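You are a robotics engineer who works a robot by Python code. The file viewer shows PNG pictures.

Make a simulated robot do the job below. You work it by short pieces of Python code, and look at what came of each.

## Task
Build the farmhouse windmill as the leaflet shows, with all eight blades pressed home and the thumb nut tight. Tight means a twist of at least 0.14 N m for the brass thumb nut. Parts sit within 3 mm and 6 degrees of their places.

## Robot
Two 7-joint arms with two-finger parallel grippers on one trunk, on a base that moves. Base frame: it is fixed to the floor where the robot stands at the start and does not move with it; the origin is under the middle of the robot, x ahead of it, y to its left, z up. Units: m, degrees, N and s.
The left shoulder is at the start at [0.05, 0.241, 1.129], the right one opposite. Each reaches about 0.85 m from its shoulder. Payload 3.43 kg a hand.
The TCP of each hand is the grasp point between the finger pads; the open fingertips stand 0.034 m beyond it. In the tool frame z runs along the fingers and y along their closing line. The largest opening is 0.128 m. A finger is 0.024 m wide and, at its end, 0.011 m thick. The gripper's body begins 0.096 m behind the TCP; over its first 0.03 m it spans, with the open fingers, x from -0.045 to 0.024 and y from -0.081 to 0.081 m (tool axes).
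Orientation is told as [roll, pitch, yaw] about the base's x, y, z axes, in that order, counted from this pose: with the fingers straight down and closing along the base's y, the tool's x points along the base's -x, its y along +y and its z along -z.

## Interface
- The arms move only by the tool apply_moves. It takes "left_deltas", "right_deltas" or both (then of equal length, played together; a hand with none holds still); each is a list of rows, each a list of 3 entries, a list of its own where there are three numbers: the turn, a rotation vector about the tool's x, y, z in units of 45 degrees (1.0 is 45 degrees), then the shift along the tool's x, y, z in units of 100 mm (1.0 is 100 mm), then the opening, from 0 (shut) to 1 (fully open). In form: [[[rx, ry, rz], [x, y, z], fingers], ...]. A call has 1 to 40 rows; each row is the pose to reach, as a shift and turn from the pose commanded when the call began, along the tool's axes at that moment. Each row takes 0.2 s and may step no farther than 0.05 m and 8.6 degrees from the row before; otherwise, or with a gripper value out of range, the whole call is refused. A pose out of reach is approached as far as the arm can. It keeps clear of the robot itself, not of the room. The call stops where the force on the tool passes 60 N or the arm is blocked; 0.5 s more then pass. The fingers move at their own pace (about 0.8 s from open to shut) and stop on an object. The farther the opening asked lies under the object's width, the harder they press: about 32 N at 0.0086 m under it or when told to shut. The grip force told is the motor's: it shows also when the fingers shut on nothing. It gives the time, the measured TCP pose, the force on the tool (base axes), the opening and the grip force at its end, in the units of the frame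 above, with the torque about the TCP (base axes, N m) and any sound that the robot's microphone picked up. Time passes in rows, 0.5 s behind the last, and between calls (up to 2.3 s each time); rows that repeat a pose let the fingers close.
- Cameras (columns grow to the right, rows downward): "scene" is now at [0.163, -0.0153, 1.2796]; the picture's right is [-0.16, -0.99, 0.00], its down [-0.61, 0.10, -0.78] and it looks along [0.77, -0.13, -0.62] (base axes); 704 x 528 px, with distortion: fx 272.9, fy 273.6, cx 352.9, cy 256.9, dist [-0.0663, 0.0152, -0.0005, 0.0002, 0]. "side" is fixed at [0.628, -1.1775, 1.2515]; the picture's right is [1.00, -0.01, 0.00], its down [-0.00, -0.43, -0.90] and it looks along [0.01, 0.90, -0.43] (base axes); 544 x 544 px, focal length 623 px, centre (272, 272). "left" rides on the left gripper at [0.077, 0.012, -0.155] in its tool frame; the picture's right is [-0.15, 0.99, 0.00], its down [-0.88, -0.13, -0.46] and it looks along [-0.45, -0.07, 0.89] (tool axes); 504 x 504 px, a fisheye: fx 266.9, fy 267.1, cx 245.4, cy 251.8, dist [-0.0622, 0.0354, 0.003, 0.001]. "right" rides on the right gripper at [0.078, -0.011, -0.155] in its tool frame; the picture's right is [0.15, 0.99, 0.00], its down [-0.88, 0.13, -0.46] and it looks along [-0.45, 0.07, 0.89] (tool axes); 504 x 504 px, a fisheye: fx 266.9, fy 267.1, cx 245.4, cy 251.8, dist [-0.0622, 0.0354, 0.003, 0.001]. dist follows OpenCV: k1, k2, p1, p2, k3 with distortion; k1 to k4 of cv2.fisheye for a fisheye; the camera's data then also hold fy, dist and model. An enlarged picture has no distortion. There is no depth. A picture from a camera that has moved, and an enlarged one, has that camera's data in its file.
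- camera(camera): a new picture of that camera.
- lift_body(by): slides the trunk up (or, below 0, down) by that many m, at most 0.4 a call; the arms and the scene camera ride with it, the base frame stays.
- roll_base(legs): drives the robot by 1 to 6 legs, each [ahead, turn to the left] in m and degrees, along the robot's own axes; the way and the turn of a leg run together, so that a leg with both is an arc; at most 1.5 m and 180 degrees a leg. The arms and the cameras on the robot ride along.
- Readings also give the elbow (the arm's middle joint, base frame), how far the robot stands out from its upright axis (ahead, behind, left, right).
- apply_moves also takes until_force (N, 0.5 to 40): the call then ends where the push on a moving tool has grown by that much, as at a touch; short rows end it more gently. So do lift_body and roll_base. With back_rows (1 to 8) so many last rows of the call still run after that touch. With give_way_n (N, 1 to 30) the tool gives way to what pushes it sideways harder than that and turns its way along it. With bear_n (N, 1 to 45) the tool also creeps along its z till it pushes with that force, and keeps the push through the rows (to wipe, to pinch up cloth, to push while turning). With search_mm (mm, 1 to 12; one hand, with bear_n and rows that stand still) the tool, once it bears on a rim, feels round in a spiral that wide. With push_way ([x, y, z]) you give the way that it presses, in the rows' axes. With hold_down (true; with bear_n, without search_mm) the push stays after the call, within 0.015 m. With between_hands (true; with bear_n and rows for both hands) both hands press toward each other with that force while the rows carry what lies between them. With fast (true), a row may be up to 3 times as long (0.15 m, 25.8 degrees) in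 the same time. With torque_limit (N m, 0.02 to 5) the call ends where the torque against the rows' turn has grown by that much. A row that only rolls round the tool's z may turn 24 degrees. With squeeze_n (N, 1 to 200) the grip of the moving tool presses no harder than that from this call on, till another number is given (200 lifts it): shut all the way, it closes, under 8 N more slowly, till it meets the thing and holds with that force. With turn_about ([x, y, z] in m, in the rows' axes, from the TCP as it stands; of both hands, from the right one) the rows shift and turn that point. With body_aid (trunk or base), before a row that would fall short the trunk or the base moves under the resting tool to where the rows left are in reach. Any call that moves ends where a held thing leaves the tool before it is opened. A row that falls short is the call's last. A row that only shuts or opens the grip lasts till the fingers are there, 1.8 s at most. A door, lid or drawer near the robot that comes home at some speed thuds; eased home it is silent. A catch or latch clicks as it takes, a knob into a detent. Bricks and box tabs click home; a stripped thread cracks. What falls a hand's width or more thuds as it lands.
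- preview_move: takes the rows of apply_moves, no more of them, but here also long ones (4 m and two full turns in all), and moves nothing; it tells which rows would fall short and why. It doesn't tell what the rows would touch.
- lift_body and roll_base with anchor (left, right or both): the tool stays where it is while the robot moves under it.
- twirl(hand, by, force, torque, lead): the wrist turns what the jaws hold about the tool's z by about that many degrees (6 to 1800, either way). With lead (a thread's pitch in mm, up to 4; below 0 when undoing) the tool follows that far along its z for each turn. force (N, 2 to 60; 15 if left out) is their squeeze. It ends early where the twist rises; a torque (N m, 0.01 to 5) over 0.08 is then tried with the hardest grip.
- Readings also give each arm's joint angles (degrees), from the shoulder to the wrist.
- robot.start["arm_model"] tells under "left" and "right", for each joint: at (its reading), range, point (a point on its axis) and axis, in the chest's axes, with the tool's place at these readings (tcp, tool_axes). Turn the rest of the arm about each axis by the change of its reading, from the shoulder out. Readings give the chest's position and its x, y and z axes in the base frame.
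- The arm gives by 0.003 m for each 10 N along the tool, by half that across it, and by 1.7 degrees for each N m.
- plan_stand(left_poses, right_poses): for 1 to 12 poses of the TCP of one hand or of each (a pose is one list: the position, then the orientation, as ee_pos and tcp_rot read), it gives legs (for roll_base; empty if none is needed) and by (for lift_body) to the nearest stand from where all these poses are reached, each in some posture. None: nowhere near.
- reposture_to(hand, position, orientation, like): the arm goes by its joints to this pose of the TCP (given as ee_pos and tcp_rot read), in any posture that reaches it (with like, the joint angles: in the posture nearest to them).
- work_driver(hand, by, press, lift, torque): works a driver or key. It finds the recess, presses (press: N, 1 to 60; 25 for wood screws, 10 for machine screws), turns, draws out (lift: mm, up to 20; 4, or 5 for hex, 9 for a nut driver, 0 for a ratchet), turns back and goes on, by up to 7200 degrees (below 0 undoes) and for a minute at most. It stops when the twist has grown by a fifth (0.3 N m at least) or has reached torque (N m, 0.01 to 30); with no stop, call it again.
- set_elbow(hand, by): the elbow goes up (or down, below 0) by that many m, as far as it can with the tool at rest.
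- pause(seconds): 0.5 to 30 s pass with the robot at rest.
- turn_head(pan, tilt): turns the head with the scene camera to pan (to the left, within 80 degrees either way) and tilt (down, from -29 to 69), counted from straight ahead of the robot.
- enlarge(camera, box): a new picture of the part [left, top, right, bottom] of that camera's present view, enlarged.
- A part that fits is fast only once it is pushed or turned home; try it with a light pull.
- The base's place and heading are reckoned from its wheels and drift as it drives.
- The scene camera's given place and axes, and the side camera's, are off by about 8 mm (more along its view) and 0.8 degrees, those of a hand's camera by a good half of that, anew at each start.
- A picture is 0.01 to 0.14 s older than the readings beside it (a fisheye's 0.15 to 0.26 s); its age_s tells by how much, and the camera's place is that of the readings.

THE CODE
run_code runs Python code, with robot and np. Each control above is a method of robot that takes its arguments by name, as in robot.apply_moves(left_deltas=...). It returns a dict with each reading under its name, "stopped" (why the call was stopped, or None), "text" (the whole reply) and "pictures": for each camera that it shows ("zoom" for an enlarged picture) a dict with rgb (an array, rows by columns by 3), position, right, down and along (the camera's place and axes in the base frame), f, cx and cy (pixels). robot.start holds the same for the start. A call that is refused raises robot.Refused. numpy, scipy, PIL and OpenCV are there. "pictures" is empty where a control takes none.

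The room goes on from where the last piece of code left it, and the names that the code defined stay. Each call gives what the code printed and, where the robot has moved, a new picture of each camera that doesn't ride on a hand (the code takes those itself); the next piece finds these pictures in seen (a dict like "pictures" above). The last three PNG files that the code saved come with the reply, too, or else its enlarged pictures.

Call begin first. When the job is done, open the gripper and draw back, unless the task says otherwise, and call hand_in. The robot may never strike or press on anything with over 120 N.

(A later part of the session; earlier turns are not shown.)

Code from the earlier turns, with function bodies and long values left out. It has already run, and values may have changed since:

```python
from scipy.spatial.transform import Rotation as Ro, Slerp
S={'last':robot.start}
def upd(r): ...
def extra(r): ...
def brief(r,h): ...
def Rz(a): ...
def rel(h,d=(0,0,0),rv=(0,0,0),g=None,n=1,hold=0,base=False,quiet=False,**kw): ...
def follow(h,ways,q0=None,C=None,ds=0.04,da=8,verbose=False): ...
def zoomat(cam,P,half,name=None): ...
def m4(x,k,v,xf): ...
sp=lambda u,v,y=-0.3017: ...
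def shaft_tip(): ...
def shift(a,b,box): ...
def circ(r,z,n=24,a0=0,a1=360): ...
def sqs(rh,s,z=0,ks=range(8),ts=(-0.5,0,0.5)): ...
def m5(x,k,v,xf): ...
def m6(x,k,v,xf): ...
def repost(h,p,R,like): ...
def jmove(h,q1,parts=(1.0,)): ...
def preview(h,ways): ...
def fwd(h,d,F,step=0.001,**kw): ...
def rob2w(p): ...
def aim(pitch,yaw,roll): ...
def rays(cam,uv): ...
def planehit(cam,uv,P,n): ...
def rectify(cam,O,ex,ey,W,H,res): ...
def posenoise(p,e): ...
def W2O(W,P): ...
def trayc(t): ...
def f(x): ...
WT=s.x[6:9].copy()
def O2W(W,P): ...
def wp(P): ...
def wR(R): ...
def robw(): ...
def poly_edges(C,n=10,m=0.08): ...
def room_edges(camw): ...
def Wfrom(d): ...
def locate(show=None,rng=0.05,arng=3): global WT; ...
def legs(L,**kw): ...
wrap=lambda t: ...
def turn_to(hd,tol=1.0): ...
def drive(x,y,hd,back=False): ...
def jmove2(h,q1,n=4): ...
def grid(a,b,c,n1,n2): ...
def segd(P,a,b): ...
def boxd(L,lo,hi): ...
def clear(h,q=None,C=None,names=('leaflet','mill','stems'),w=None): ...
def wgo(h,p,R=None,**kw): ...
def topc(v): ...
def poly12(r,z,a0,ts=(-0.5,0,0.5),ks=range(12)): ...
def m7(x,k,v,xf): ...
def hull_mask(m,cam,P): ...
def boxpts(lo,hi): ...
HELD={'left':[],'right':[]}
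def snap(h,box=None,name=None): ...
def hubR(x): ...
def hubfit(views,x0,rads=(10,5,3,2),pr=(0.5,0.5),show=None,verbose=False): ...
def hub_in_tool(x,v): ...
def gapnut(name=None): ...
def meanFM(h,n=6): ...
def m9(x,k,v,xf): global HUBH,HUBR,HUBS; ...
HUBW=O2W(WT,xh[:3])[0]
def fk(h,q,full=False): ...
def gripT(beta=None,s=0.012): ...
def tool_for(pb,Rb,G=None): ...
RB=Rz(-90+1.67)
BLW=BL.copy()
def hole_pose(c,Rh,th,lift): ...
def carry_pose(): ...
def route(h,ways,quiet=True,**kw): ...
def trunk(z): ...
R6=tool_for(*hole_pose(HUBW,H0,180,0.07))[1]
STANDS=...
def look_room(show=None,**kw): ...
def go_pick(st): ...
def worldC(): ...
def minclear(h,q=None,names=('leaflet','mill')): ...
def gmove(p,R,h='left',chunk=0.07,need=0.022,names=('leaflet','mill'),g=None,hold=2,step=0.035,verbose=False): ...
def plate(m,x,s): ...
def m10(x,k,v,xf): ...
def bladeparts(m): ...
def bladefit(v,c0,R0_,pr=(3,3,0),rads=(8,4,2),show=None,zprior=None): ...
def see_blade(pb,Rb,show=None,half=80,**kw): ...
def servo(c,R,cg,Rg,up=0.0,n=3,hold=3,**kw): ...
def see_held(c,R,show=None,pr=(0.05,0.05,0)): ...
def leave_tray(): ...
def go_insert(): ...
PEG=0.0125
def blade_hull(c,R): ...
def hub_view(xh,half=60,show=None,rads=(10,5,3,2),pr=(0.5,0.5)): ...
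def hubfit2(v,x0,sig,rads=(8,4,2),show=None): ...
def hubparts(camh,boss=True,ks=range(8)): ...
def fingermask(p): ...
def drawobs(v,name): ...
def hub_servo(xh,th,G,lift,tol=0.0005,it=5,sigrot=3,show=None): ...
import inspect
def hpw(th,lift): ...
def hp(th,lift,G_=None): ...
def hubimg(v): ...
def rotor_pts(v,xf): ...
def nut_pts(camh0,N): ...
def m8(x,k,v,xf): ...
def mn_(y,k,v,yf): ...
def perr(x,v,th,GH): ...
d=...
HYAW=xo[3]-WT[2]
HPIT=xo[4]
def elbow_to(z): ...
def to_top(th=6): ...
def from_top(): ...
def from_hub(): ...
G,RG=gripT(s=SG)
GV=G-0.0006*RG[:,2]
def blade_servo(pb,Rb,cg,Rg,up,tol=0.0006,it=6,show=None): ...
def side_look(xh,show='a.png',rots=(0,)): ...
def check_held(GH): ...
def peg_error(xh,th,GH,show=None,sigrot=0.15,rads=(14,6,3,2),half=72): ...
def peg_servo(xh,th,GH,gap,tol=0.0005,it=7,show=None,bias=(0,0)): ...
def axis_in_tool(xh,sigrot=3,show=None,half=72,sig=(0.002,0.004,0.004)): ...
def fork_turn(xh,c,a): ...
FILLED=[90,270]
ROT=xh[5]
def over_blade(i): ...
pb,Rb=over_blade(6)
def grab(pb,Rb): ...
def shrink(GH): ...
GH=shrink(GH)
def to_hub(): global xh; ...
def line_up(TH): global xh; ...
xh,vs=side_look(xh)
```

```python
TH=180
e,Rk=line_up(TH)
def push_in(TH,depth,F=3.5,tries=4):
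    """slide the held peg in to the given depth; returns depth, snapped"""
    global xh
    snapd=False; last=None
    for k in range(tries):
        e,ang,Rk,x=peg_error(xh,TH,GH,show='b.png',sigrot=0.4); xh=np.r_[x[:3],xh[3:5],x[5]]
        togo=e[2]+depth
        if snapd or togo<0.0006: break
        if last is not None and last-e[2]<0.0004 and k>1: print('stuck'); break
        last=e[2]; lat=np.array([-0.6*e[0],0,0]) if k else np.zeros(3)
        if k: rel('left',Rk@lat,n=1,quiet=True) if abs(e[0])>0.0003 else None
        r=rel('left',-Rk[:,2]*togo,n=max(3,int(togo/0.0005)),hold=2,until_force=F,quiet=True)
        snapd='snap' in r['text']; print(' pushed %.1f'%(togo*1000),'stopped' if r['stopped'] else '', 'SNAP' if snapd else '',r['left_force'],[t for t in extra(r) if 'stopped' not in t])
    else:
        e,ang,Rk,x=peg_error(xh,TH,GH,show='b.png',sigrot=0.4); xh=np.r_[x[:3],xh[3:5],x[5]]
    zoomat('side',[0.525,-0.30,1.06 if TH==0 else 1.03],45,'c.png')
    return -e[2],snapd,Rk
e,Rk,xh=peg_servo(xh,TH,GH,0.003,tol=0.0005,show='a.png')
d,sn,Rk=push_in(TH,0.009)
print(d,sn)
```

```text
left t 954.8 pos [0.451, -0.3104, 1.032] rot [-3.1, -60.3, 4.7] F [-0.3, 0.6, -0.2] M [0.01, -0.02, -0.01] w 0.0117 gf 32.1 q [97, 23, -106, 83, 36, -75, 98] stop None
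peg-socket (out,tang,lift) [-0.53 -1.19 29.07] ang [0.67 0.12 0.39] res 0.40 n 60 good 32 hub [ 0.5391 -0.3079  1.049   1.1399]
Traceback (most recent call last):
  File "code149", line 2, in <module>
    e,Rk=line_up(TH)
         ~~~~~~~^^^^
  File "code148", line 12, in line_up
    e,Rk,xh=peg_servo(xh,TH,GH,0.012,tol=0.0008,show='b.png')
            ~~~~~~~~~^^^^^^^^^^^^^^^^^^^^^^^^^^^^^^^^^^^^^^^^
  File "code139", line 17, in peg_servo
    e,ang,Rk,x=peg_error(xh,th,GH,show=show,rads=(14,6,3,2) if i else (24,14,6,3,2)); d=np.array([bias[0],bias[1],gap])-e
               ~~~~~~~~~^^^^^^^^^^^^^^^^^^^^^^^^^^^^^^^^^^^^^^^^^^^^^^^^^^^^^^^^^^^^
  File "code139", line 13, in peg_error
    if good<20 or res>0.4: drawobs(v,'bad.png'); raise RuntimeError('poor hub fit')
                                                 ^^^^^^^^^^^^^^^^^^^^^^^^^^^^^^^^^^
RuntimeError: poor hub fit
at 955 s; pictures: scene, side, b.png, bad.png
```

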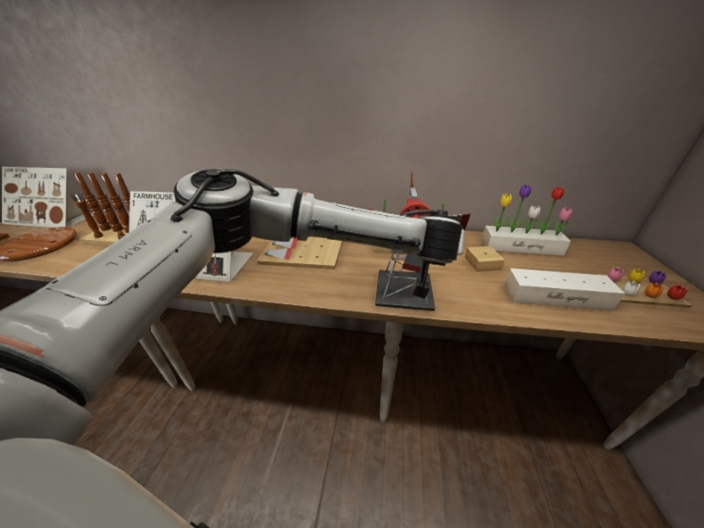

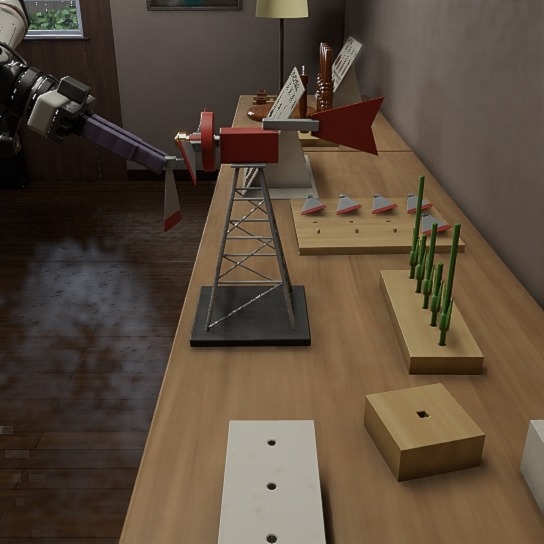

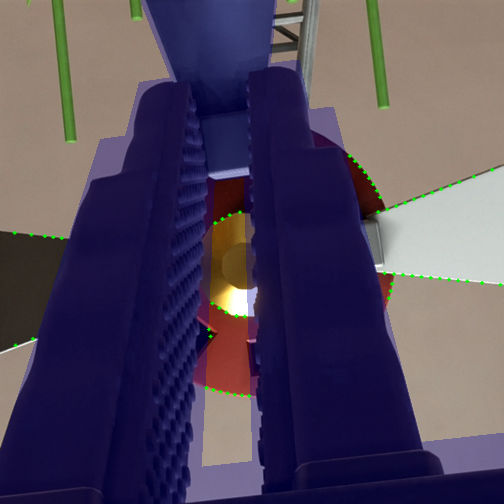

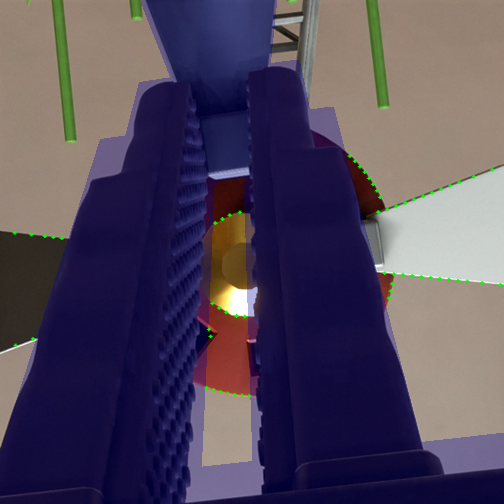

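```python
def peg_error(xh,th,GH,show=None,sigrot=0.15,rads=(14,6,3,2),half=72):
    v=zoomat('left',xh[:3]+hubR(xh)@Rz(th)@np.array([0.003,0,0]),half)
    x,res,n=hubfit2(v,xh,[0.0015,0.004,0.004,0.05,0.05,sigrot],rads=rads)
    good=int((np.abs(S['fit'].fun[:-6])<0.9).sum())
    if show: drawobs(v,show)
    e,ang,Rk=perr(x,v,th,GH); S['v']=v
    print('peg-socket (out,tang,lift)',np.round(e*1000,2),'ang',np.round(ang,2),'res %.2f n %d good %d'%(res,n,good),'hub',np.round(x,4)[[0,1,2,5]])
    if good<25 or res>0.65: drawobs(v,'bad.png'); raise RuntimeError('poor hub fit')
    return e,ang,Rk,x
e,Rk,xh=peg_servo(xh,TH,GH,0.012,tol=0.0008)
e,Rk,xh=peg_servo(xh,TH,GH,0.003,tol=0.0005,show='a.png')
d,sn,Rk=push_in(TH,0.009)
print(d,sn)
```

```text
peg-socket (out,tang,lift) [-0.53 -1.19 29.14] ang [0.69 0.12 0.39] res 0.41 n 60 good 56 hub [ 0.5392 -0.3079  1.049   1.1431]
peg-socket (out,tang,lift) [ 1.55  0.68 13.18] ang [ 0.23 -0.1  -0.19] res 0.32 n 64 good 56 hub [ 0.5386 -0.3083  1.0461  1.1033]
peg-socket (out,tang,lift) [-0.19  0.26 12.21] ang [ 0.42 -0.05 -0.19] res 0.40 n 63 good 57 hub [ 0.5385 -0.3085  1.0469  1.1677]
peg-socket (out,tang,lift) [-0.23  0.2  12.54] ang [ 0.5  -0.05 -0.2 ] res 0.35 n 62 good 56 hub [ 0.5388 -0.3085  1.0468  1.1771]
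peg-socket (out,tang,lift) [-0.18 -0.81  5.41] ang [ 0.89 -0.1  -0.23] res 0.36 n 62 good 54 hub [ 0.5406 -0.308   1.0472  1.1241]
peg-socket (out,tang,lift) [-0.09  0.19  3.04] ang [-0.45  0.02  0.3 ] res 0.42 n 60 good 55 hub [ 0.5393 -0.3091  1.047   1.1059]
Traceback (most recent call last):
  File "code150", line 12, in <module>
    d,sn,Rk=push_in(TH,0.009)
            ^^^^^^^
NameError: name 'push_in' is not defined
at 960 s; pictures: scene, side, a.png
```

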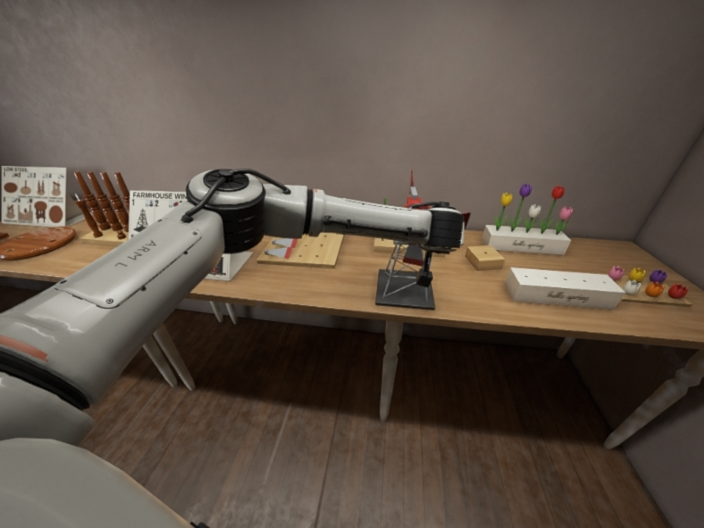

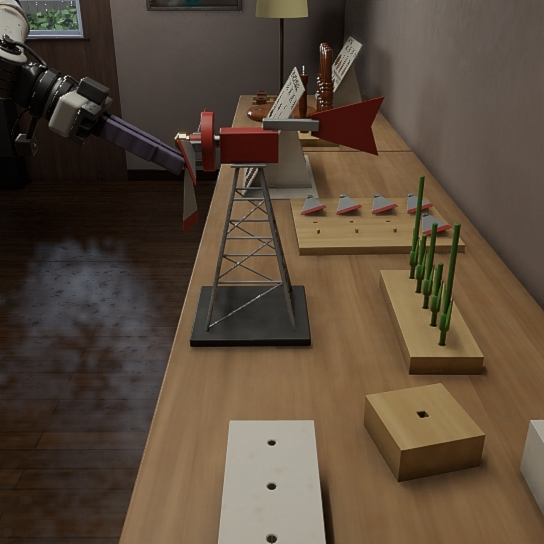

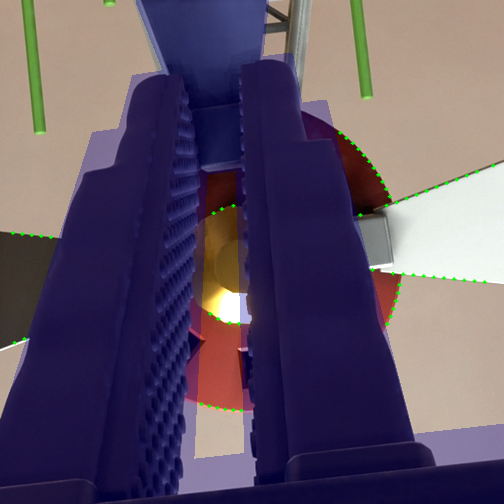

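```python
def push_in(TH,depth,F=3.5,tries=4):
    """slide the held peg in to the given depth; returns depth, snapped"""
    global xh
    snapd=False; last=None
    for k in range(tries+1):
        e,ang,Rk,x=peg_error(xh,TH,GH,show='b.png',sigrot=0.4 if k else 0.15); xh=np.r_[x[:3],xh[3:5],x[5]]
        togo=e[2]+depth
        if snapd or togo<0.0007 or k==tries: break
        if last is not None and last-e[2]<0.0004 and k>1: print('stuck'); break
        last=e[2]
        if k and abs(e[0])>0.0003: rel('left',Rk@[-0.6*e[0],0,0],n=1,quiet=True)
        r=rel('left',-Rk[:,2]*togo,n=max(3,int(togo/0.0005)),hold=2,until_force=F,quiet=True)
        snapd='snap' in r['text']; print(' pushed %.1f'%(togo*1000),'stopped' if r['stopped'] else '', 'SNAP' if snapd else '',r['left_force'],[t for t in extra(r) if 'stopped' not in t])
    zoomat('side',[0.525,-0.30,1.06 if TH==0 else 1.03],45,'c.png')
    return -e[2],snapd,Rk
d,sn,Rk=push_in(TH,0.009)
print(d,sn)
```

```text
peg-socket (out,tang,lift) [-0.06  0.24  2.9 ] ang [-0.43  0.02  0.31] res 0.41 n 63 good 58 hub [ 0.5392 -0.309   1.047   1.0936]
 pushed 11.9   [-0.1, 0.7, -1.0] []
peg-socket (out,tang,lift) [-0.04  0.3  -8.8 ] ang [0.18 0.09 0.18] res 0.43 n 63 good 57 hub [ 0.5396 -0.3088  1.0481  1.2601]
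0.008798802758042323 False
at 965 s; pictures: scene, side, b.png, c.png
```

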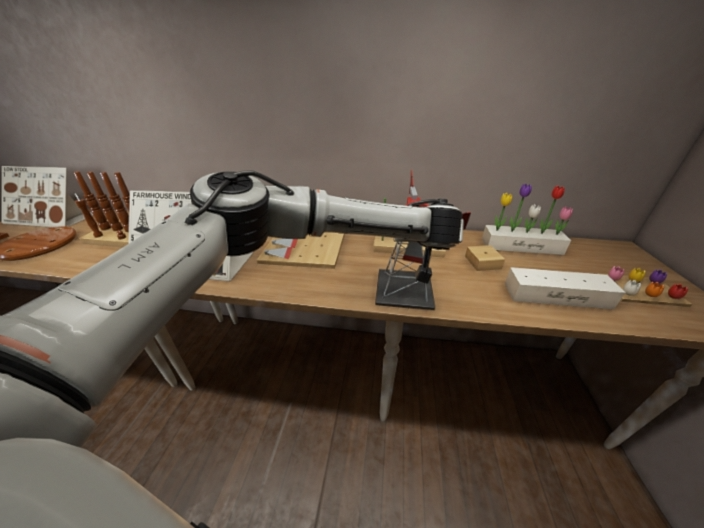

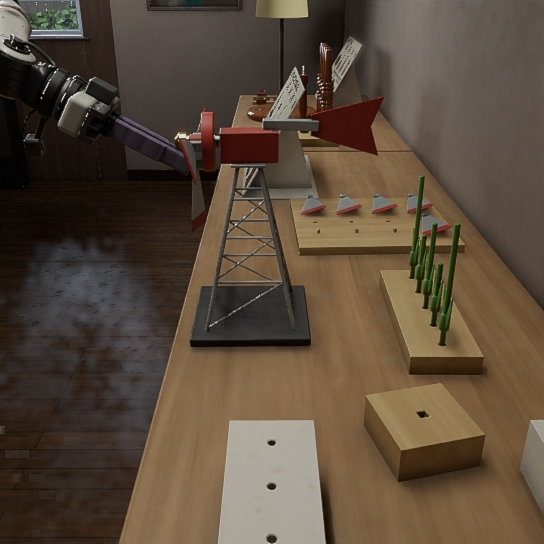

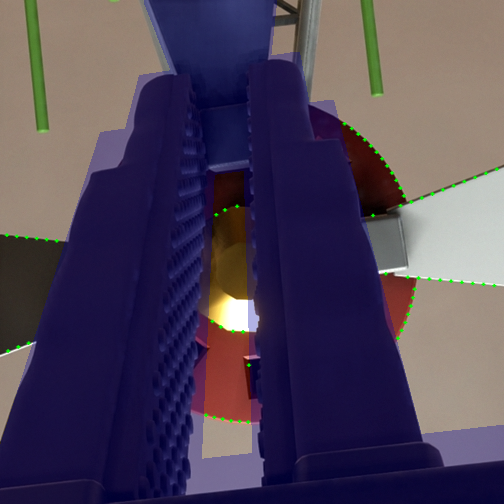

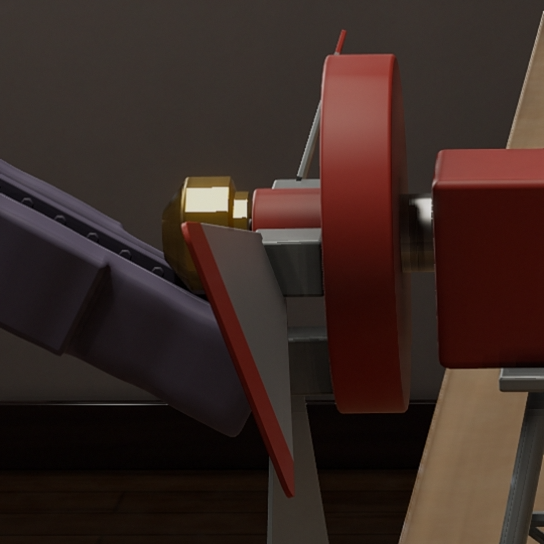

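```python
d,sn,Rk=push_in(TH,0.014,tries=2)
print(d,sn)
```

```text
peg-socket (out,tang,lift) [-0.01  0.3  -8.86] ang [0.17 0.08 0.18] res 0.44 n 63 good 54 hub [ 0.5395 -0.3088  1.0481  1.2603]
 pushed 5.1 stopped  [-0.2, 0.2, -1.2] []
peg-socket (out,tang,lift) [ 0.02  0.3  -8.54] ang [0.16 0.07 0.43] res 0.38 n 63 good 49 hub [ 0.5403 -0.3095  1.0474  1.1124]
 pushed 5.5 stopped  [-1.0, -0.9, -1.5] []
peg-socket (out,tang,lift) [ 0.04  0.19 -9.04] ang [-0.29  0.15  0.72] res 0.42 n 64 good 51 hub [ 0.5406 -0.3078  1.0478  0.719 ]
0.009038121622989672 False
at 968 s; pictures: scene, side, b.png, c.png
```

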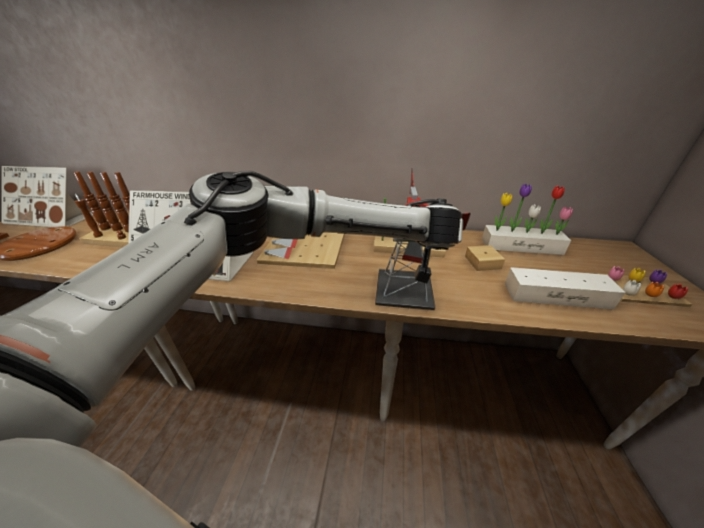

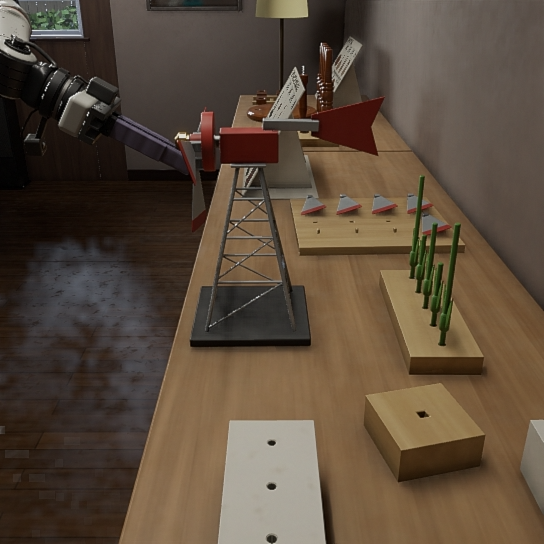

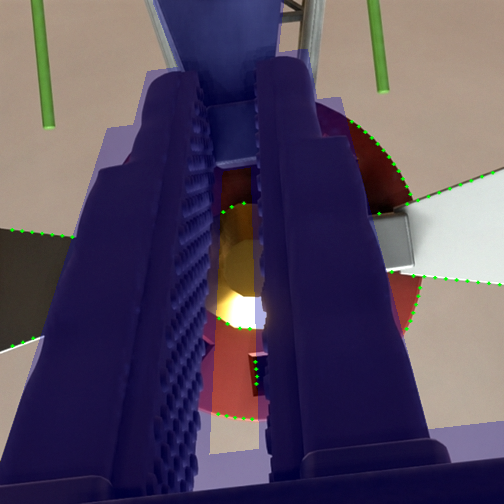

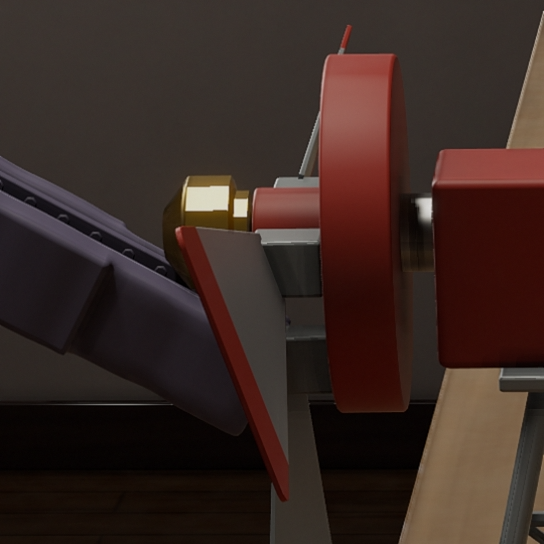

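```python
def press_home(TH,Rk,g=0.135):
    global xh,FILLED
    r=rel('left',g=g,hold=3,quiet=True); HELD['left']=[]
    r=rel('left',Rk[:,2]*0.012,n=8,hold=1,quiet=True)
    if r['stopped'] or extra(r): brief(r,'left')
    zoomat('side',[0.525,-0.30,1.06 if TH==0 else 1.03],45,'a.png')
    r=rel('left',Rk[:,0]*0.006,g=0,n=3,hold=2,quiet=True)
    if r['stopped'] or extra(r): brief(r,'left')
    r=rel('left',-Rk[:,2]*0.016,n=32,hold=1,until_force=3.5); sn='snap' in r['text']
    zoomat('side',[0.525,-0.30,1.06 if TH==0 else 1.03],45,'b.png')
    return sn
sn=press_home(TH,Rk); print(sn)
```

```text
left t 976.5 pos [0.4851, -0.313, 1.0257] rot [-2.8, -60.3, 6.2] F [0.0, -0.2, 0.9] M [0.04, 0.03, 0.02] w 0.0 gf 25.3 q [95, 19, -106, 72, 37, -70, 94] stop stopped in row 19 (left hand): the force on the tool changed by as much as was asked; the commanded pose now lies on the row's line, as far along as the tool got heard: snap stopped in row 19 (left hand): the force on the tool changed by as much as was asked; the commanded pose now lies on the row's line, as far along as the tool got
True
at 976 s; pictures: scene, side, a.png, b.png
```

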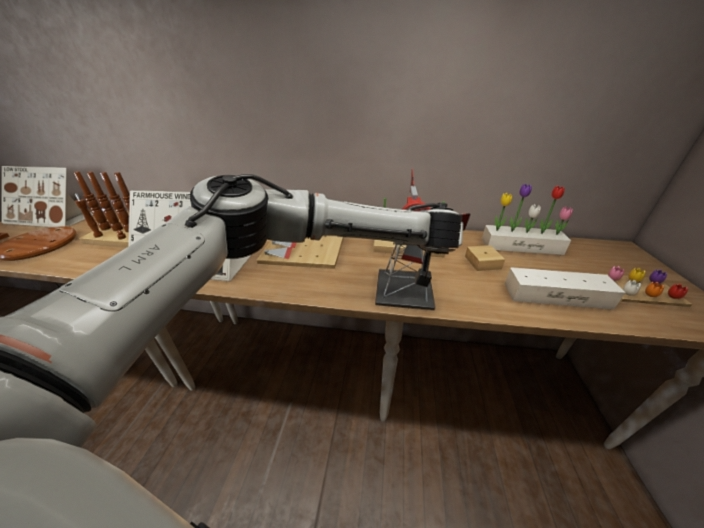

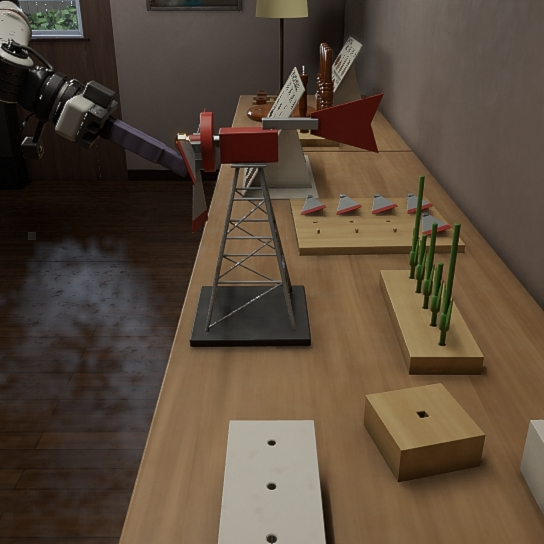

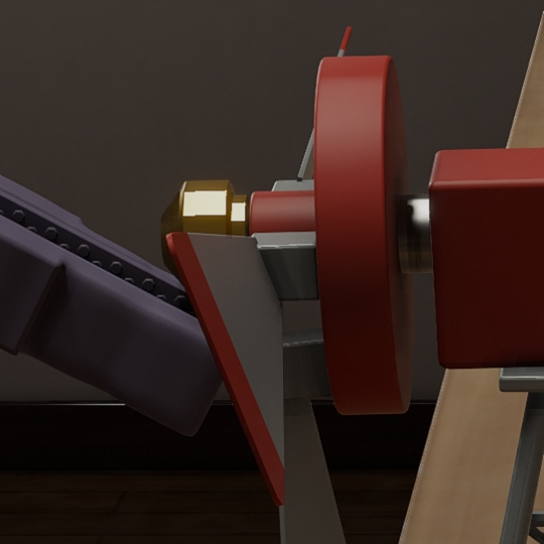

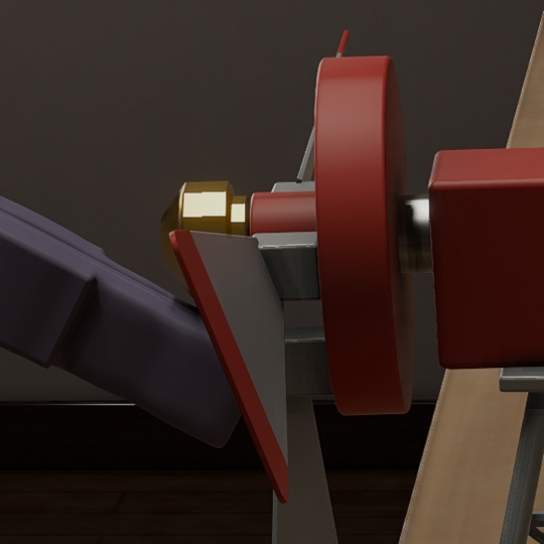

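```python
FILLED=[90,180,270]
r=rel('left',Rk[:,2]*0.02,n=4,quiet=True)
r=rel('left',Rk[:,2]*0.05,g=0.75,n=3,hold=3)
v=zoomat('left',xh[:3],72); x,res,n=hubfit2(v,xh,[0.005,0.005,0.005,1,1,3],rads=(20,12,6,3,2)); print(np.round(x,4),res,n,'yaw',x[3]-WT[2]); drawobs(v,'a.png')
v=zoomat('side',[0.60,-0.30,1.04],60,'b.png')
v=zoomat('side',[0.66,-0.30,1.04],130,'c.png')
```

```text
left t 978.9 pos [0.4147, -0.3141, 1.0253] rot [-2.6, -60.0, 6.3] F [-0.1, 1.0, -0.9] M [-0.02, 0.03, -0.02] w 0.0959 gf 0.0 q [96, 22, -106, 89, 35, -82, 102] stop None
[ 0.539  -0.3067  1.0462  2.3452 -0.9039  0.664 ] 0.39870252172319925 321 yaw 1.3748287403123547
at 979 s; pictures: scene, side, a.png, b.png, c.png
```

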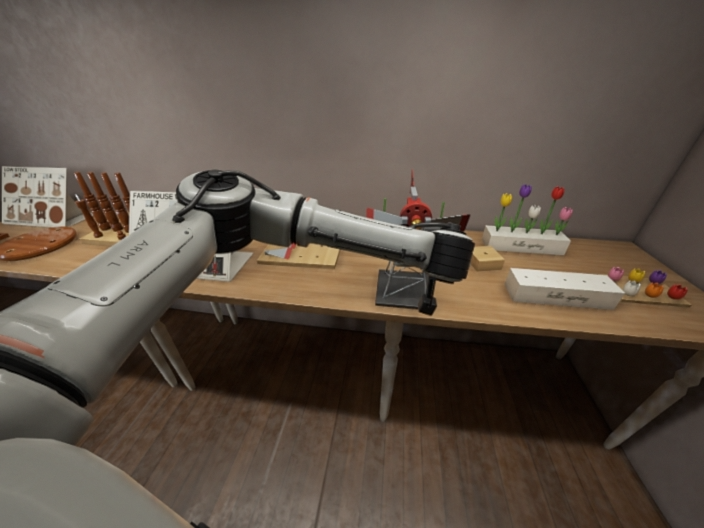

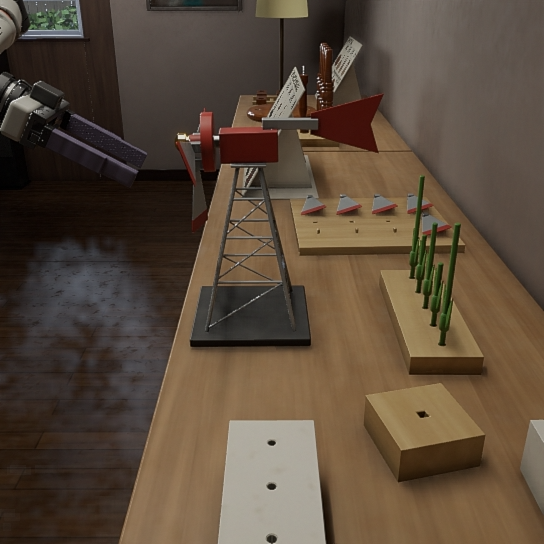

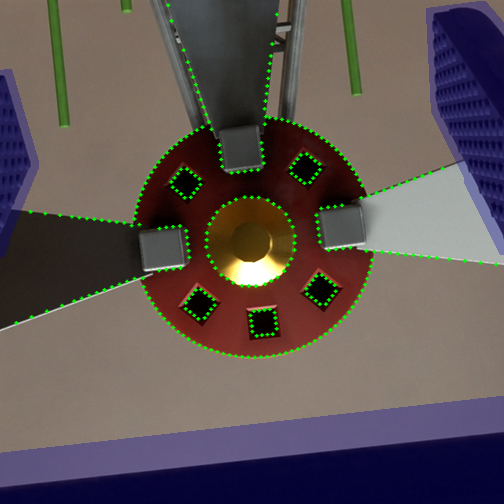

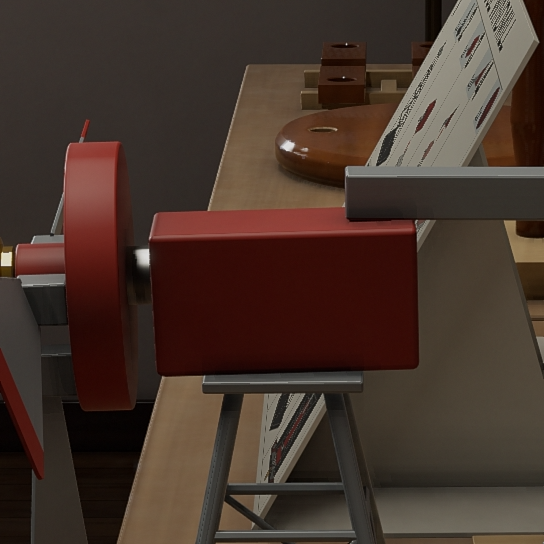

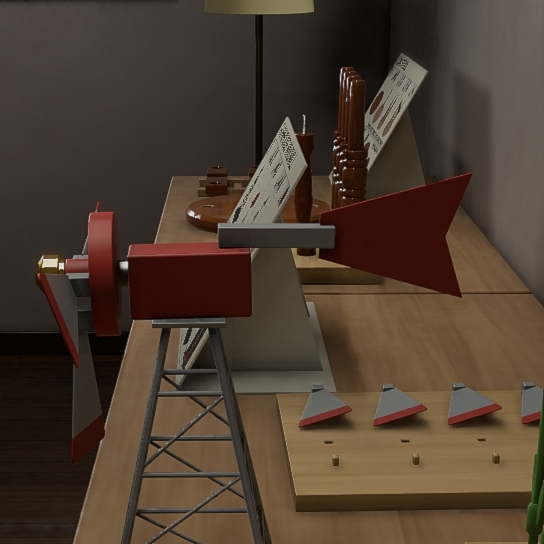

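```python
ROT=x[5]; HPIT=-0.9; HYAW=1.5
rel('left',g=0.1,quiet=True)
from_hub()
go_pick(STANDS[7])
def over_blade(i,el=None):
    pb,Rb=wp(np.r_[BLW[i][:2]-0.001,0.7945]),wR(RB); pt,Rt=tool_for(pb,Rb,(G,RG))
    for o in follow('left',[(pt+[0,-0.06,0.22],Rt),(pt+[0,0,0.04],Rt),(pt,Rt)]): print(o,minclear('left',o[2]))
    gmove(pt+[0,-0.06,0.22],Rt,g=0.2); gmove(pt+[0,0,0.04],Rt,need=0.035)
    for k in range(3):
        mc=minclear('left',follow('left',[(pt,Rt)])[-1][2])
        if mc[0]>0.028 or mc[2] not in('fore','upper'): break
        r=upd(robot.set_elbow(hand='left',by=0.025)); print('elbow up',mc,r['left_elbow'],extra(r))
    print('at the grip',minclear('left',follow('left',[(pt,Rt)])[-1][2]))
    return pb,Rb
pb,Rb=over_blade(7)
v=snap('left',name='a.png')
```

```text
left t 985.4 pos [0.2073, -0.0337, 1.1102] rot [0.5, 30.1, 86.8] F [0.7, 0.0, -0.2] M [0.03, 0.03, 0.01] w 0.0131 gf 0.1 q [103, 87, -78, 106, 122, -94, 134] stop None
trunk 1.2243 None []
drove to [ 3.100e-02  1.240e-01 -3.127e+01]
locate score 0.047 res 0.57 n 110/112 shift [-0.0141  0.0074 -0.0446] robot [  0.045   0.116 -31.226] OK
drove to [ 2.5800e-01  1.0000e-03 -3.0226e+01]
locate score 0.047 res 0.45 n 107/112 shift [-0.0026  0.0046 -0.0747] robot [ 2.6000e-01 -4.0000e-03 -3.0151e+01] OK
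(np.float64(24.3), np.float64(0.0), array([ 92,  58, -88,  60, 114, -77, 121]), array([0.68, 0.32, 1.23])) (0.138, 'leaflet', 'upper')
(np.float64(41.2), np.float64(0.0), array([ 70,  57, -87,  48, 122, -63, 100]), array([0.67, 0.32, 1.16])) (0.065, 'leaflet', 'fore')
(np.float64(39.3), np.float64(0.0), array([ 65,  53, -86,  41, 124, -62,  95]), array([0.67, 0.3 , 1.14])) (0.043, 'leaflet', 'fore')
at [0.9522 0.0603 1.0446] q [90, 57, -85, 59, 113, -77, 121] clear (0.136, 'leaflet', 'upper')
at [0.9531 0.1232 0.8647] q [67, 56, -83, 47, 120, -63, 100] clear (0.063, 'leaflet', 'fore')
at the grip (0.042, 'leaflet', 'fore')
at 1009 s; pictures: scene, side, z1.png, a.png
```

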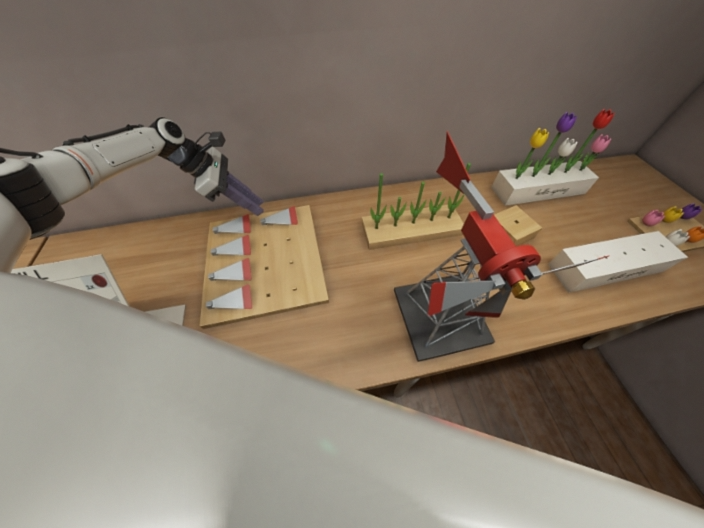

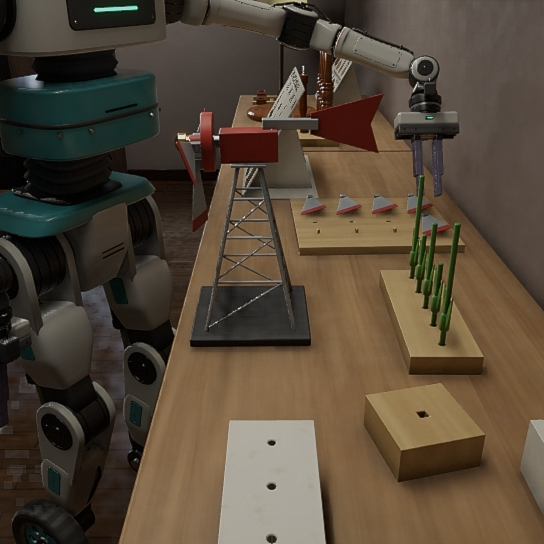

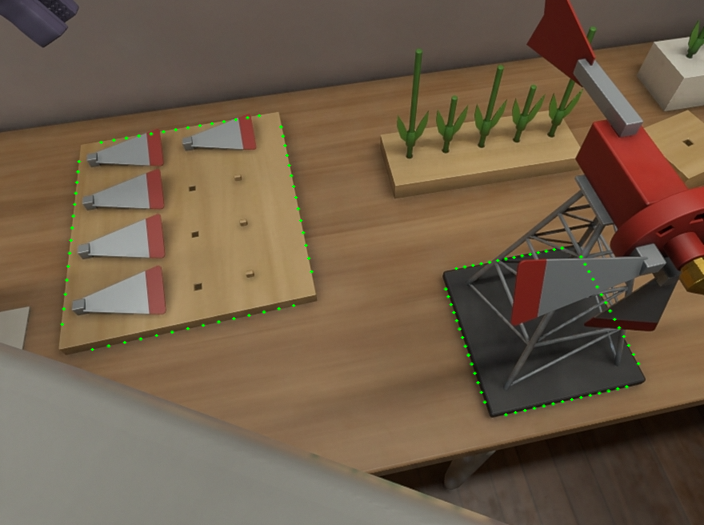

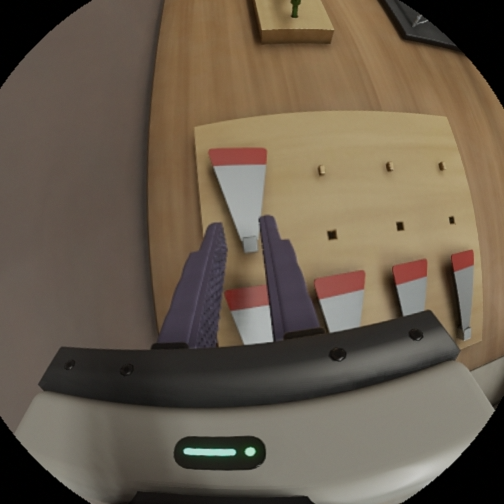

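```python
GH=shrink(grab(pb,Rb))
```

```text
err [ -0.79  -2.5  -30.07] ang 0.51 res 0.08 n 85
 err [-0.12 -0.78 -2.04] ang 0.68 res 0.17 n 88
 err [ 0.27  0.03 -0.32] ang 0.47 res 0.16 n 90
F [-0.5, 0.7, -0.4] (0.047, 'leaflet', 'fore')
 err [ 0.11 -0.08 -9.97] ang 0.48 res 0.19 n 90
 err [-0.46  0.52 -0.81] ang 0.72 res 0.08 n 90
 err [-0.49  0.07  0.27] ang 0.21 res 0.07 n 90
F [-1.0, 0.7, -0.3] (0.04, 'leaflet', 'fore')
left t 1016.9 pos [0.9506, 0.1209, 0.8236] rot [-0.4, 30.2, 92.1] F [-0.3, 0.1, 0.9] M [0.02, -0.05, 0.0] w 0.0118 gf 31.7 q [63, 53, -82, 41, 122, -62, 95] stop None
held [-5.87 -0.   31.97] vs plan [-1.5   0.    0.47] [ 1.3  -0.26 -0.17] res 0.17 n 70
left t 1020.2 pos [0.9518, 0.1232, 0.8567] rot [-0.3, 30.1, 92.1] F [-0.7, -0.4, 0.1] M [0.03, 0.01, -0.01] w 0.0118 gf 32.1 q [66, 56, -82, 47, 120, -64, 100] stop None
held [-6.09 -0.09 32.9 ] vs plan [-1.22  0.09 -0.45] [ 1.44 -0.52 -0.19] res 0.20 n 70
GH offset [-1.15  0.05  0.27]
at 1020 s; pictures: scene, side, b.png, a.png
```

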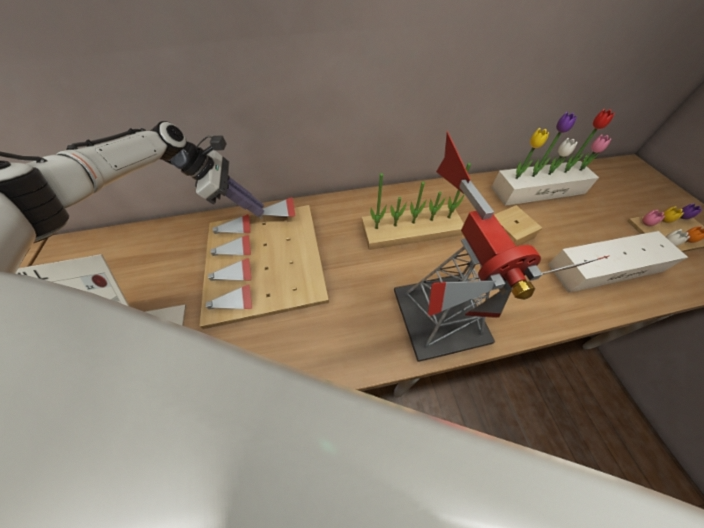

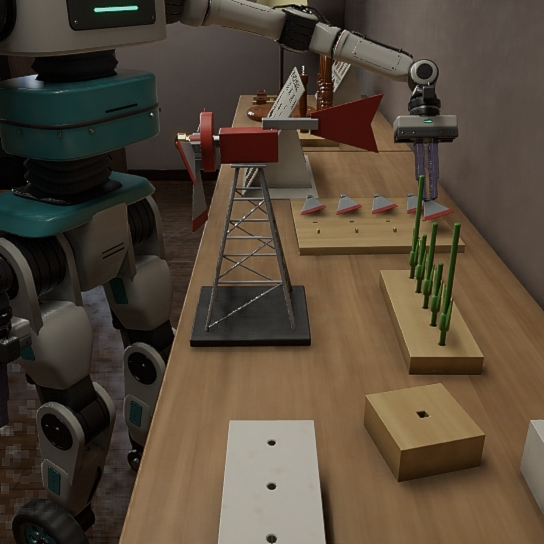

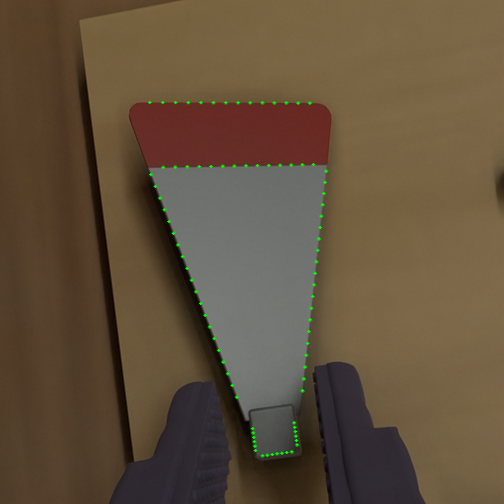

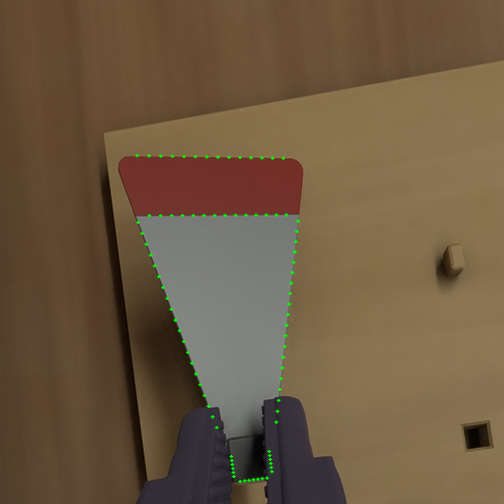

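```python
GH=(GV+RG@[-0.00143,0.00005,0.0002],GH[1]); HELD['left']=blade_hull(*GH)
src=inspect.getsource(grab).replace("e=np.array([(e0[0]+e1[0]+e2[0]+0.45*(e1[2]+e2[2]-2*e0[2]))/3,(e1[1]+e2[1])/2,e0[2]])","z=(e0[2]+e1[2]-0.0003)/2; e=np.array([(e1[0]+e2[0]+0.35*(e1[2]+e2[2]-2*z))/2,(e1[1]+e2[1])/2,z])")
assert 'z=(e0' in src; exec(src)
to_hub(); to_top(1)
xh,vs=side_look(xh)
print('yaw',xh[3]-WT[2])
```

```text
at [0.9487 0.0939 1.0553] q [91, 61, -85, 60, 113, -80, 119] clear (0.138, 'leaflet', 'upper')
at [0.947  0.0931 1.1519] q [100, 58, -81, 55, 110, -91, 122] clear (0.174, 'leaflet', 'upper')
at [0.7503 0.129  1.1507] q [96, 87, -74, 105, 120, -92, 130] clear (0.176, 'leaflet', 'upper')
drove to [ -0.269  -0.244 -20.051]
trunk 1.1814 None []
locate score 0.045 res 0.69 n 109/112 shift [2.100e-02 9.000e-04 9.724e-01] robot [ -0.292  -0.228 -21.023] OK
left t 1046.2 pos [0.4219, -0.3002, 1.0298] rot [-0.1, -60.8, 3.2] F [0.7, 0.5, -0.2] M [-0.04, 0.01, -0.02] w 0.0118 gf 32.7 q [93, 26, -100, 88, 32, -81, 95] stop None
left t 1050.1 pos [0.425, -0.2907, 1.0374] rot [74.7, -26.0, -53.3] F [-1.1, -0.3, -0.7] M [0.0, 0.03, -0.02] w 0.0118 gf 32.5 q [100, 1, -126, 64, 45, -95, 55] stop None
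left t 1054.1 pos [0.4216, -0.288, 1.0527] rot [106.6, 25.2, -52.6] F [0.0, 0.3, -0.1] M [-0.01, 0.0, 0.0] w 0.0118 gf 31.8 q [82, 1, -116, 55, 0, -108, -3] stop None
left t 1058.4 pos [0.4234, -0.3028, 1.0605] rot [178.0, 59.4, 1.3] F [0.3, 0.0, 0.2] M [-0.02, -0.06, -0.02] w 0.0118 gf 32.1 q [67, 18, -97, 69, -49, -91, -65] stop None
hub [ 0.5455 -0.2974  1.0473  3.5832 -1.1616  0.6552] res 0.36 n 284 good 174
yaw 1.759795605761684
at 1060 s; pictures: scene, side, a.png
```

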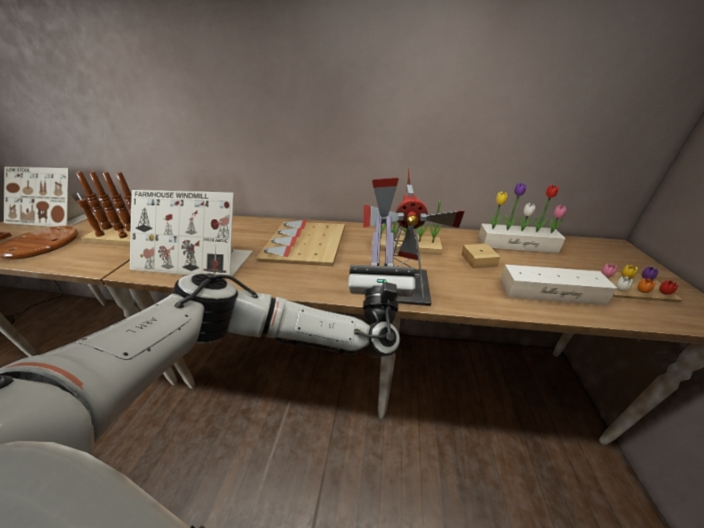

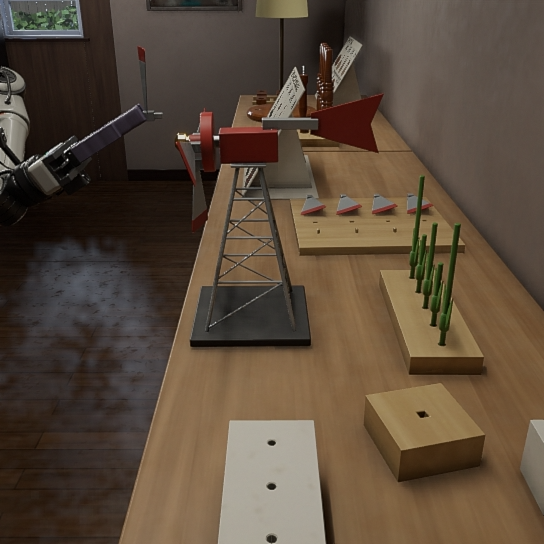

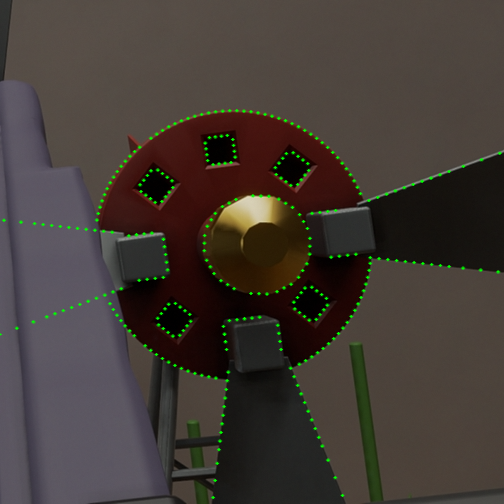

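```python
TH=0
e,Rk=line_up(TH)
e,Rk,xh=peg_servo(xh,TH,GH,0.003,tol=0.0005,show='a.png')
d,sn,Rk=push_in(TH,0.009)
print(d,sn)
```

```text
left t 1061.7 pos [0.4578, -0.3031, 1.0634] rot [178.9, 58.9, 2.0] F [0.4, 0.5, 0.3] M [-0.03, -0.01, -0.02] w 0.0118 gf 32.1 q [68, 16, -97, 59, -48, -85, -60] stop None
peg-socket (out,tang,lift) [-0.08 -1.28 29.52] ang [ 0.03 -0.04 -0.01] res 0.41 n 64 good 51 hub [ 0.5454 -0.2971  1.0478  0.3509]
peg-socket (out,tang,lift) [ 0.45  1.44 12.75] ang [0.13 0.03 0.02] res 0.33 n 73 good 63 hub [ 0.5444 -0.2983  1.0475  0.4045]
peg-socket (out,tang,lift) [ 0.32  0.34 12.76] ang [0.15 0.03 0.06] res 0.28 n 71 good 62 hub [ 0.545  -0.2961  1.0468  0.3393]
peg-socket (out,tang,lift) [ 0.3   0.31 13.1 ] ang [0.2  0.03 0.07] res 0.32 n 69 good 60 hub [ 0.5453 -0.2961  1.0468  0.3323]
peg-socket (out,tang,lift) [-0.12  0.83  2.64] ang [ 0.09 -0.03 -0.  ] res 0.32 n 69 good 62 hub [ 0.5459 -0.2967  1.0475  0.3594]
peg-socket (out,tang,lift) [ 0.91 -0.19  3.56] ang [0.02 0.07 0.04] res 0.28 n 64 good 56 hub [ 0.5457 -0.2964  1.048   0.3253]
peg-socket (out,tang,lift) [-0.11  0.94  3.59] ang [-0.01  0.02 -0.01] res 0.30 n 71 good 62 hub [ 0.5449 -0.298   1.0472  0.3652]
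peg-socket (out,tang,lift) [-0.34 -0.58  2.49] ang [0.01 0.04 0.02] res 0.30 n 65 good 58 hub [ 0.5464 -0.2969  1.0471  0.3563]
peg-socket (out,tang,lift) [1.84 0.67 3.64] ang [0.11 0.05 0.06] res 0.29 n 69 good 62 hub [ 0.5446 -0.296   1.0463  0.2689]
peg-socket (out,tang,lift) [-0.99  0.8   3.51] ang [0.12 0.01 0.04] res 0.20 n 69 good 62 hub [ 0.5448 -0.2954  1.0473  0.3633]
peg-socket (out,tang,lift) [-0.9   0.79  3.34] ang [ 0.11 -0.04 -0.03] res 0.29 n 70 good 63 hub [ 0.5446 -0.2954  1.0472  0.4388]
 pushed 12.3 stopped  [-1.9, -0.3, 1.7] []
peg-socket (out,tang,lift) [-1.04 -0.69 -1.3 ] ang [ 0.   -0.48 -0.02] res 0.26 n 67 good 53 hub [ 0.5447 -0.2967  1.0485  0.3539]
 pushed 7.7   [0.1, 0.6, 0.8] []
peg-socket (out,tang,lift) [ -0.63  -0.03 -10.39] ang [ 0.06 -0.05  0.29] res 0.28 n 65 good 58 hub [ 0.5445 -0.2976  1.046   0.1033]
0.010386730615071792 False
at 1078 s; pictures: scene, side, a.png, b.png, c.png
```

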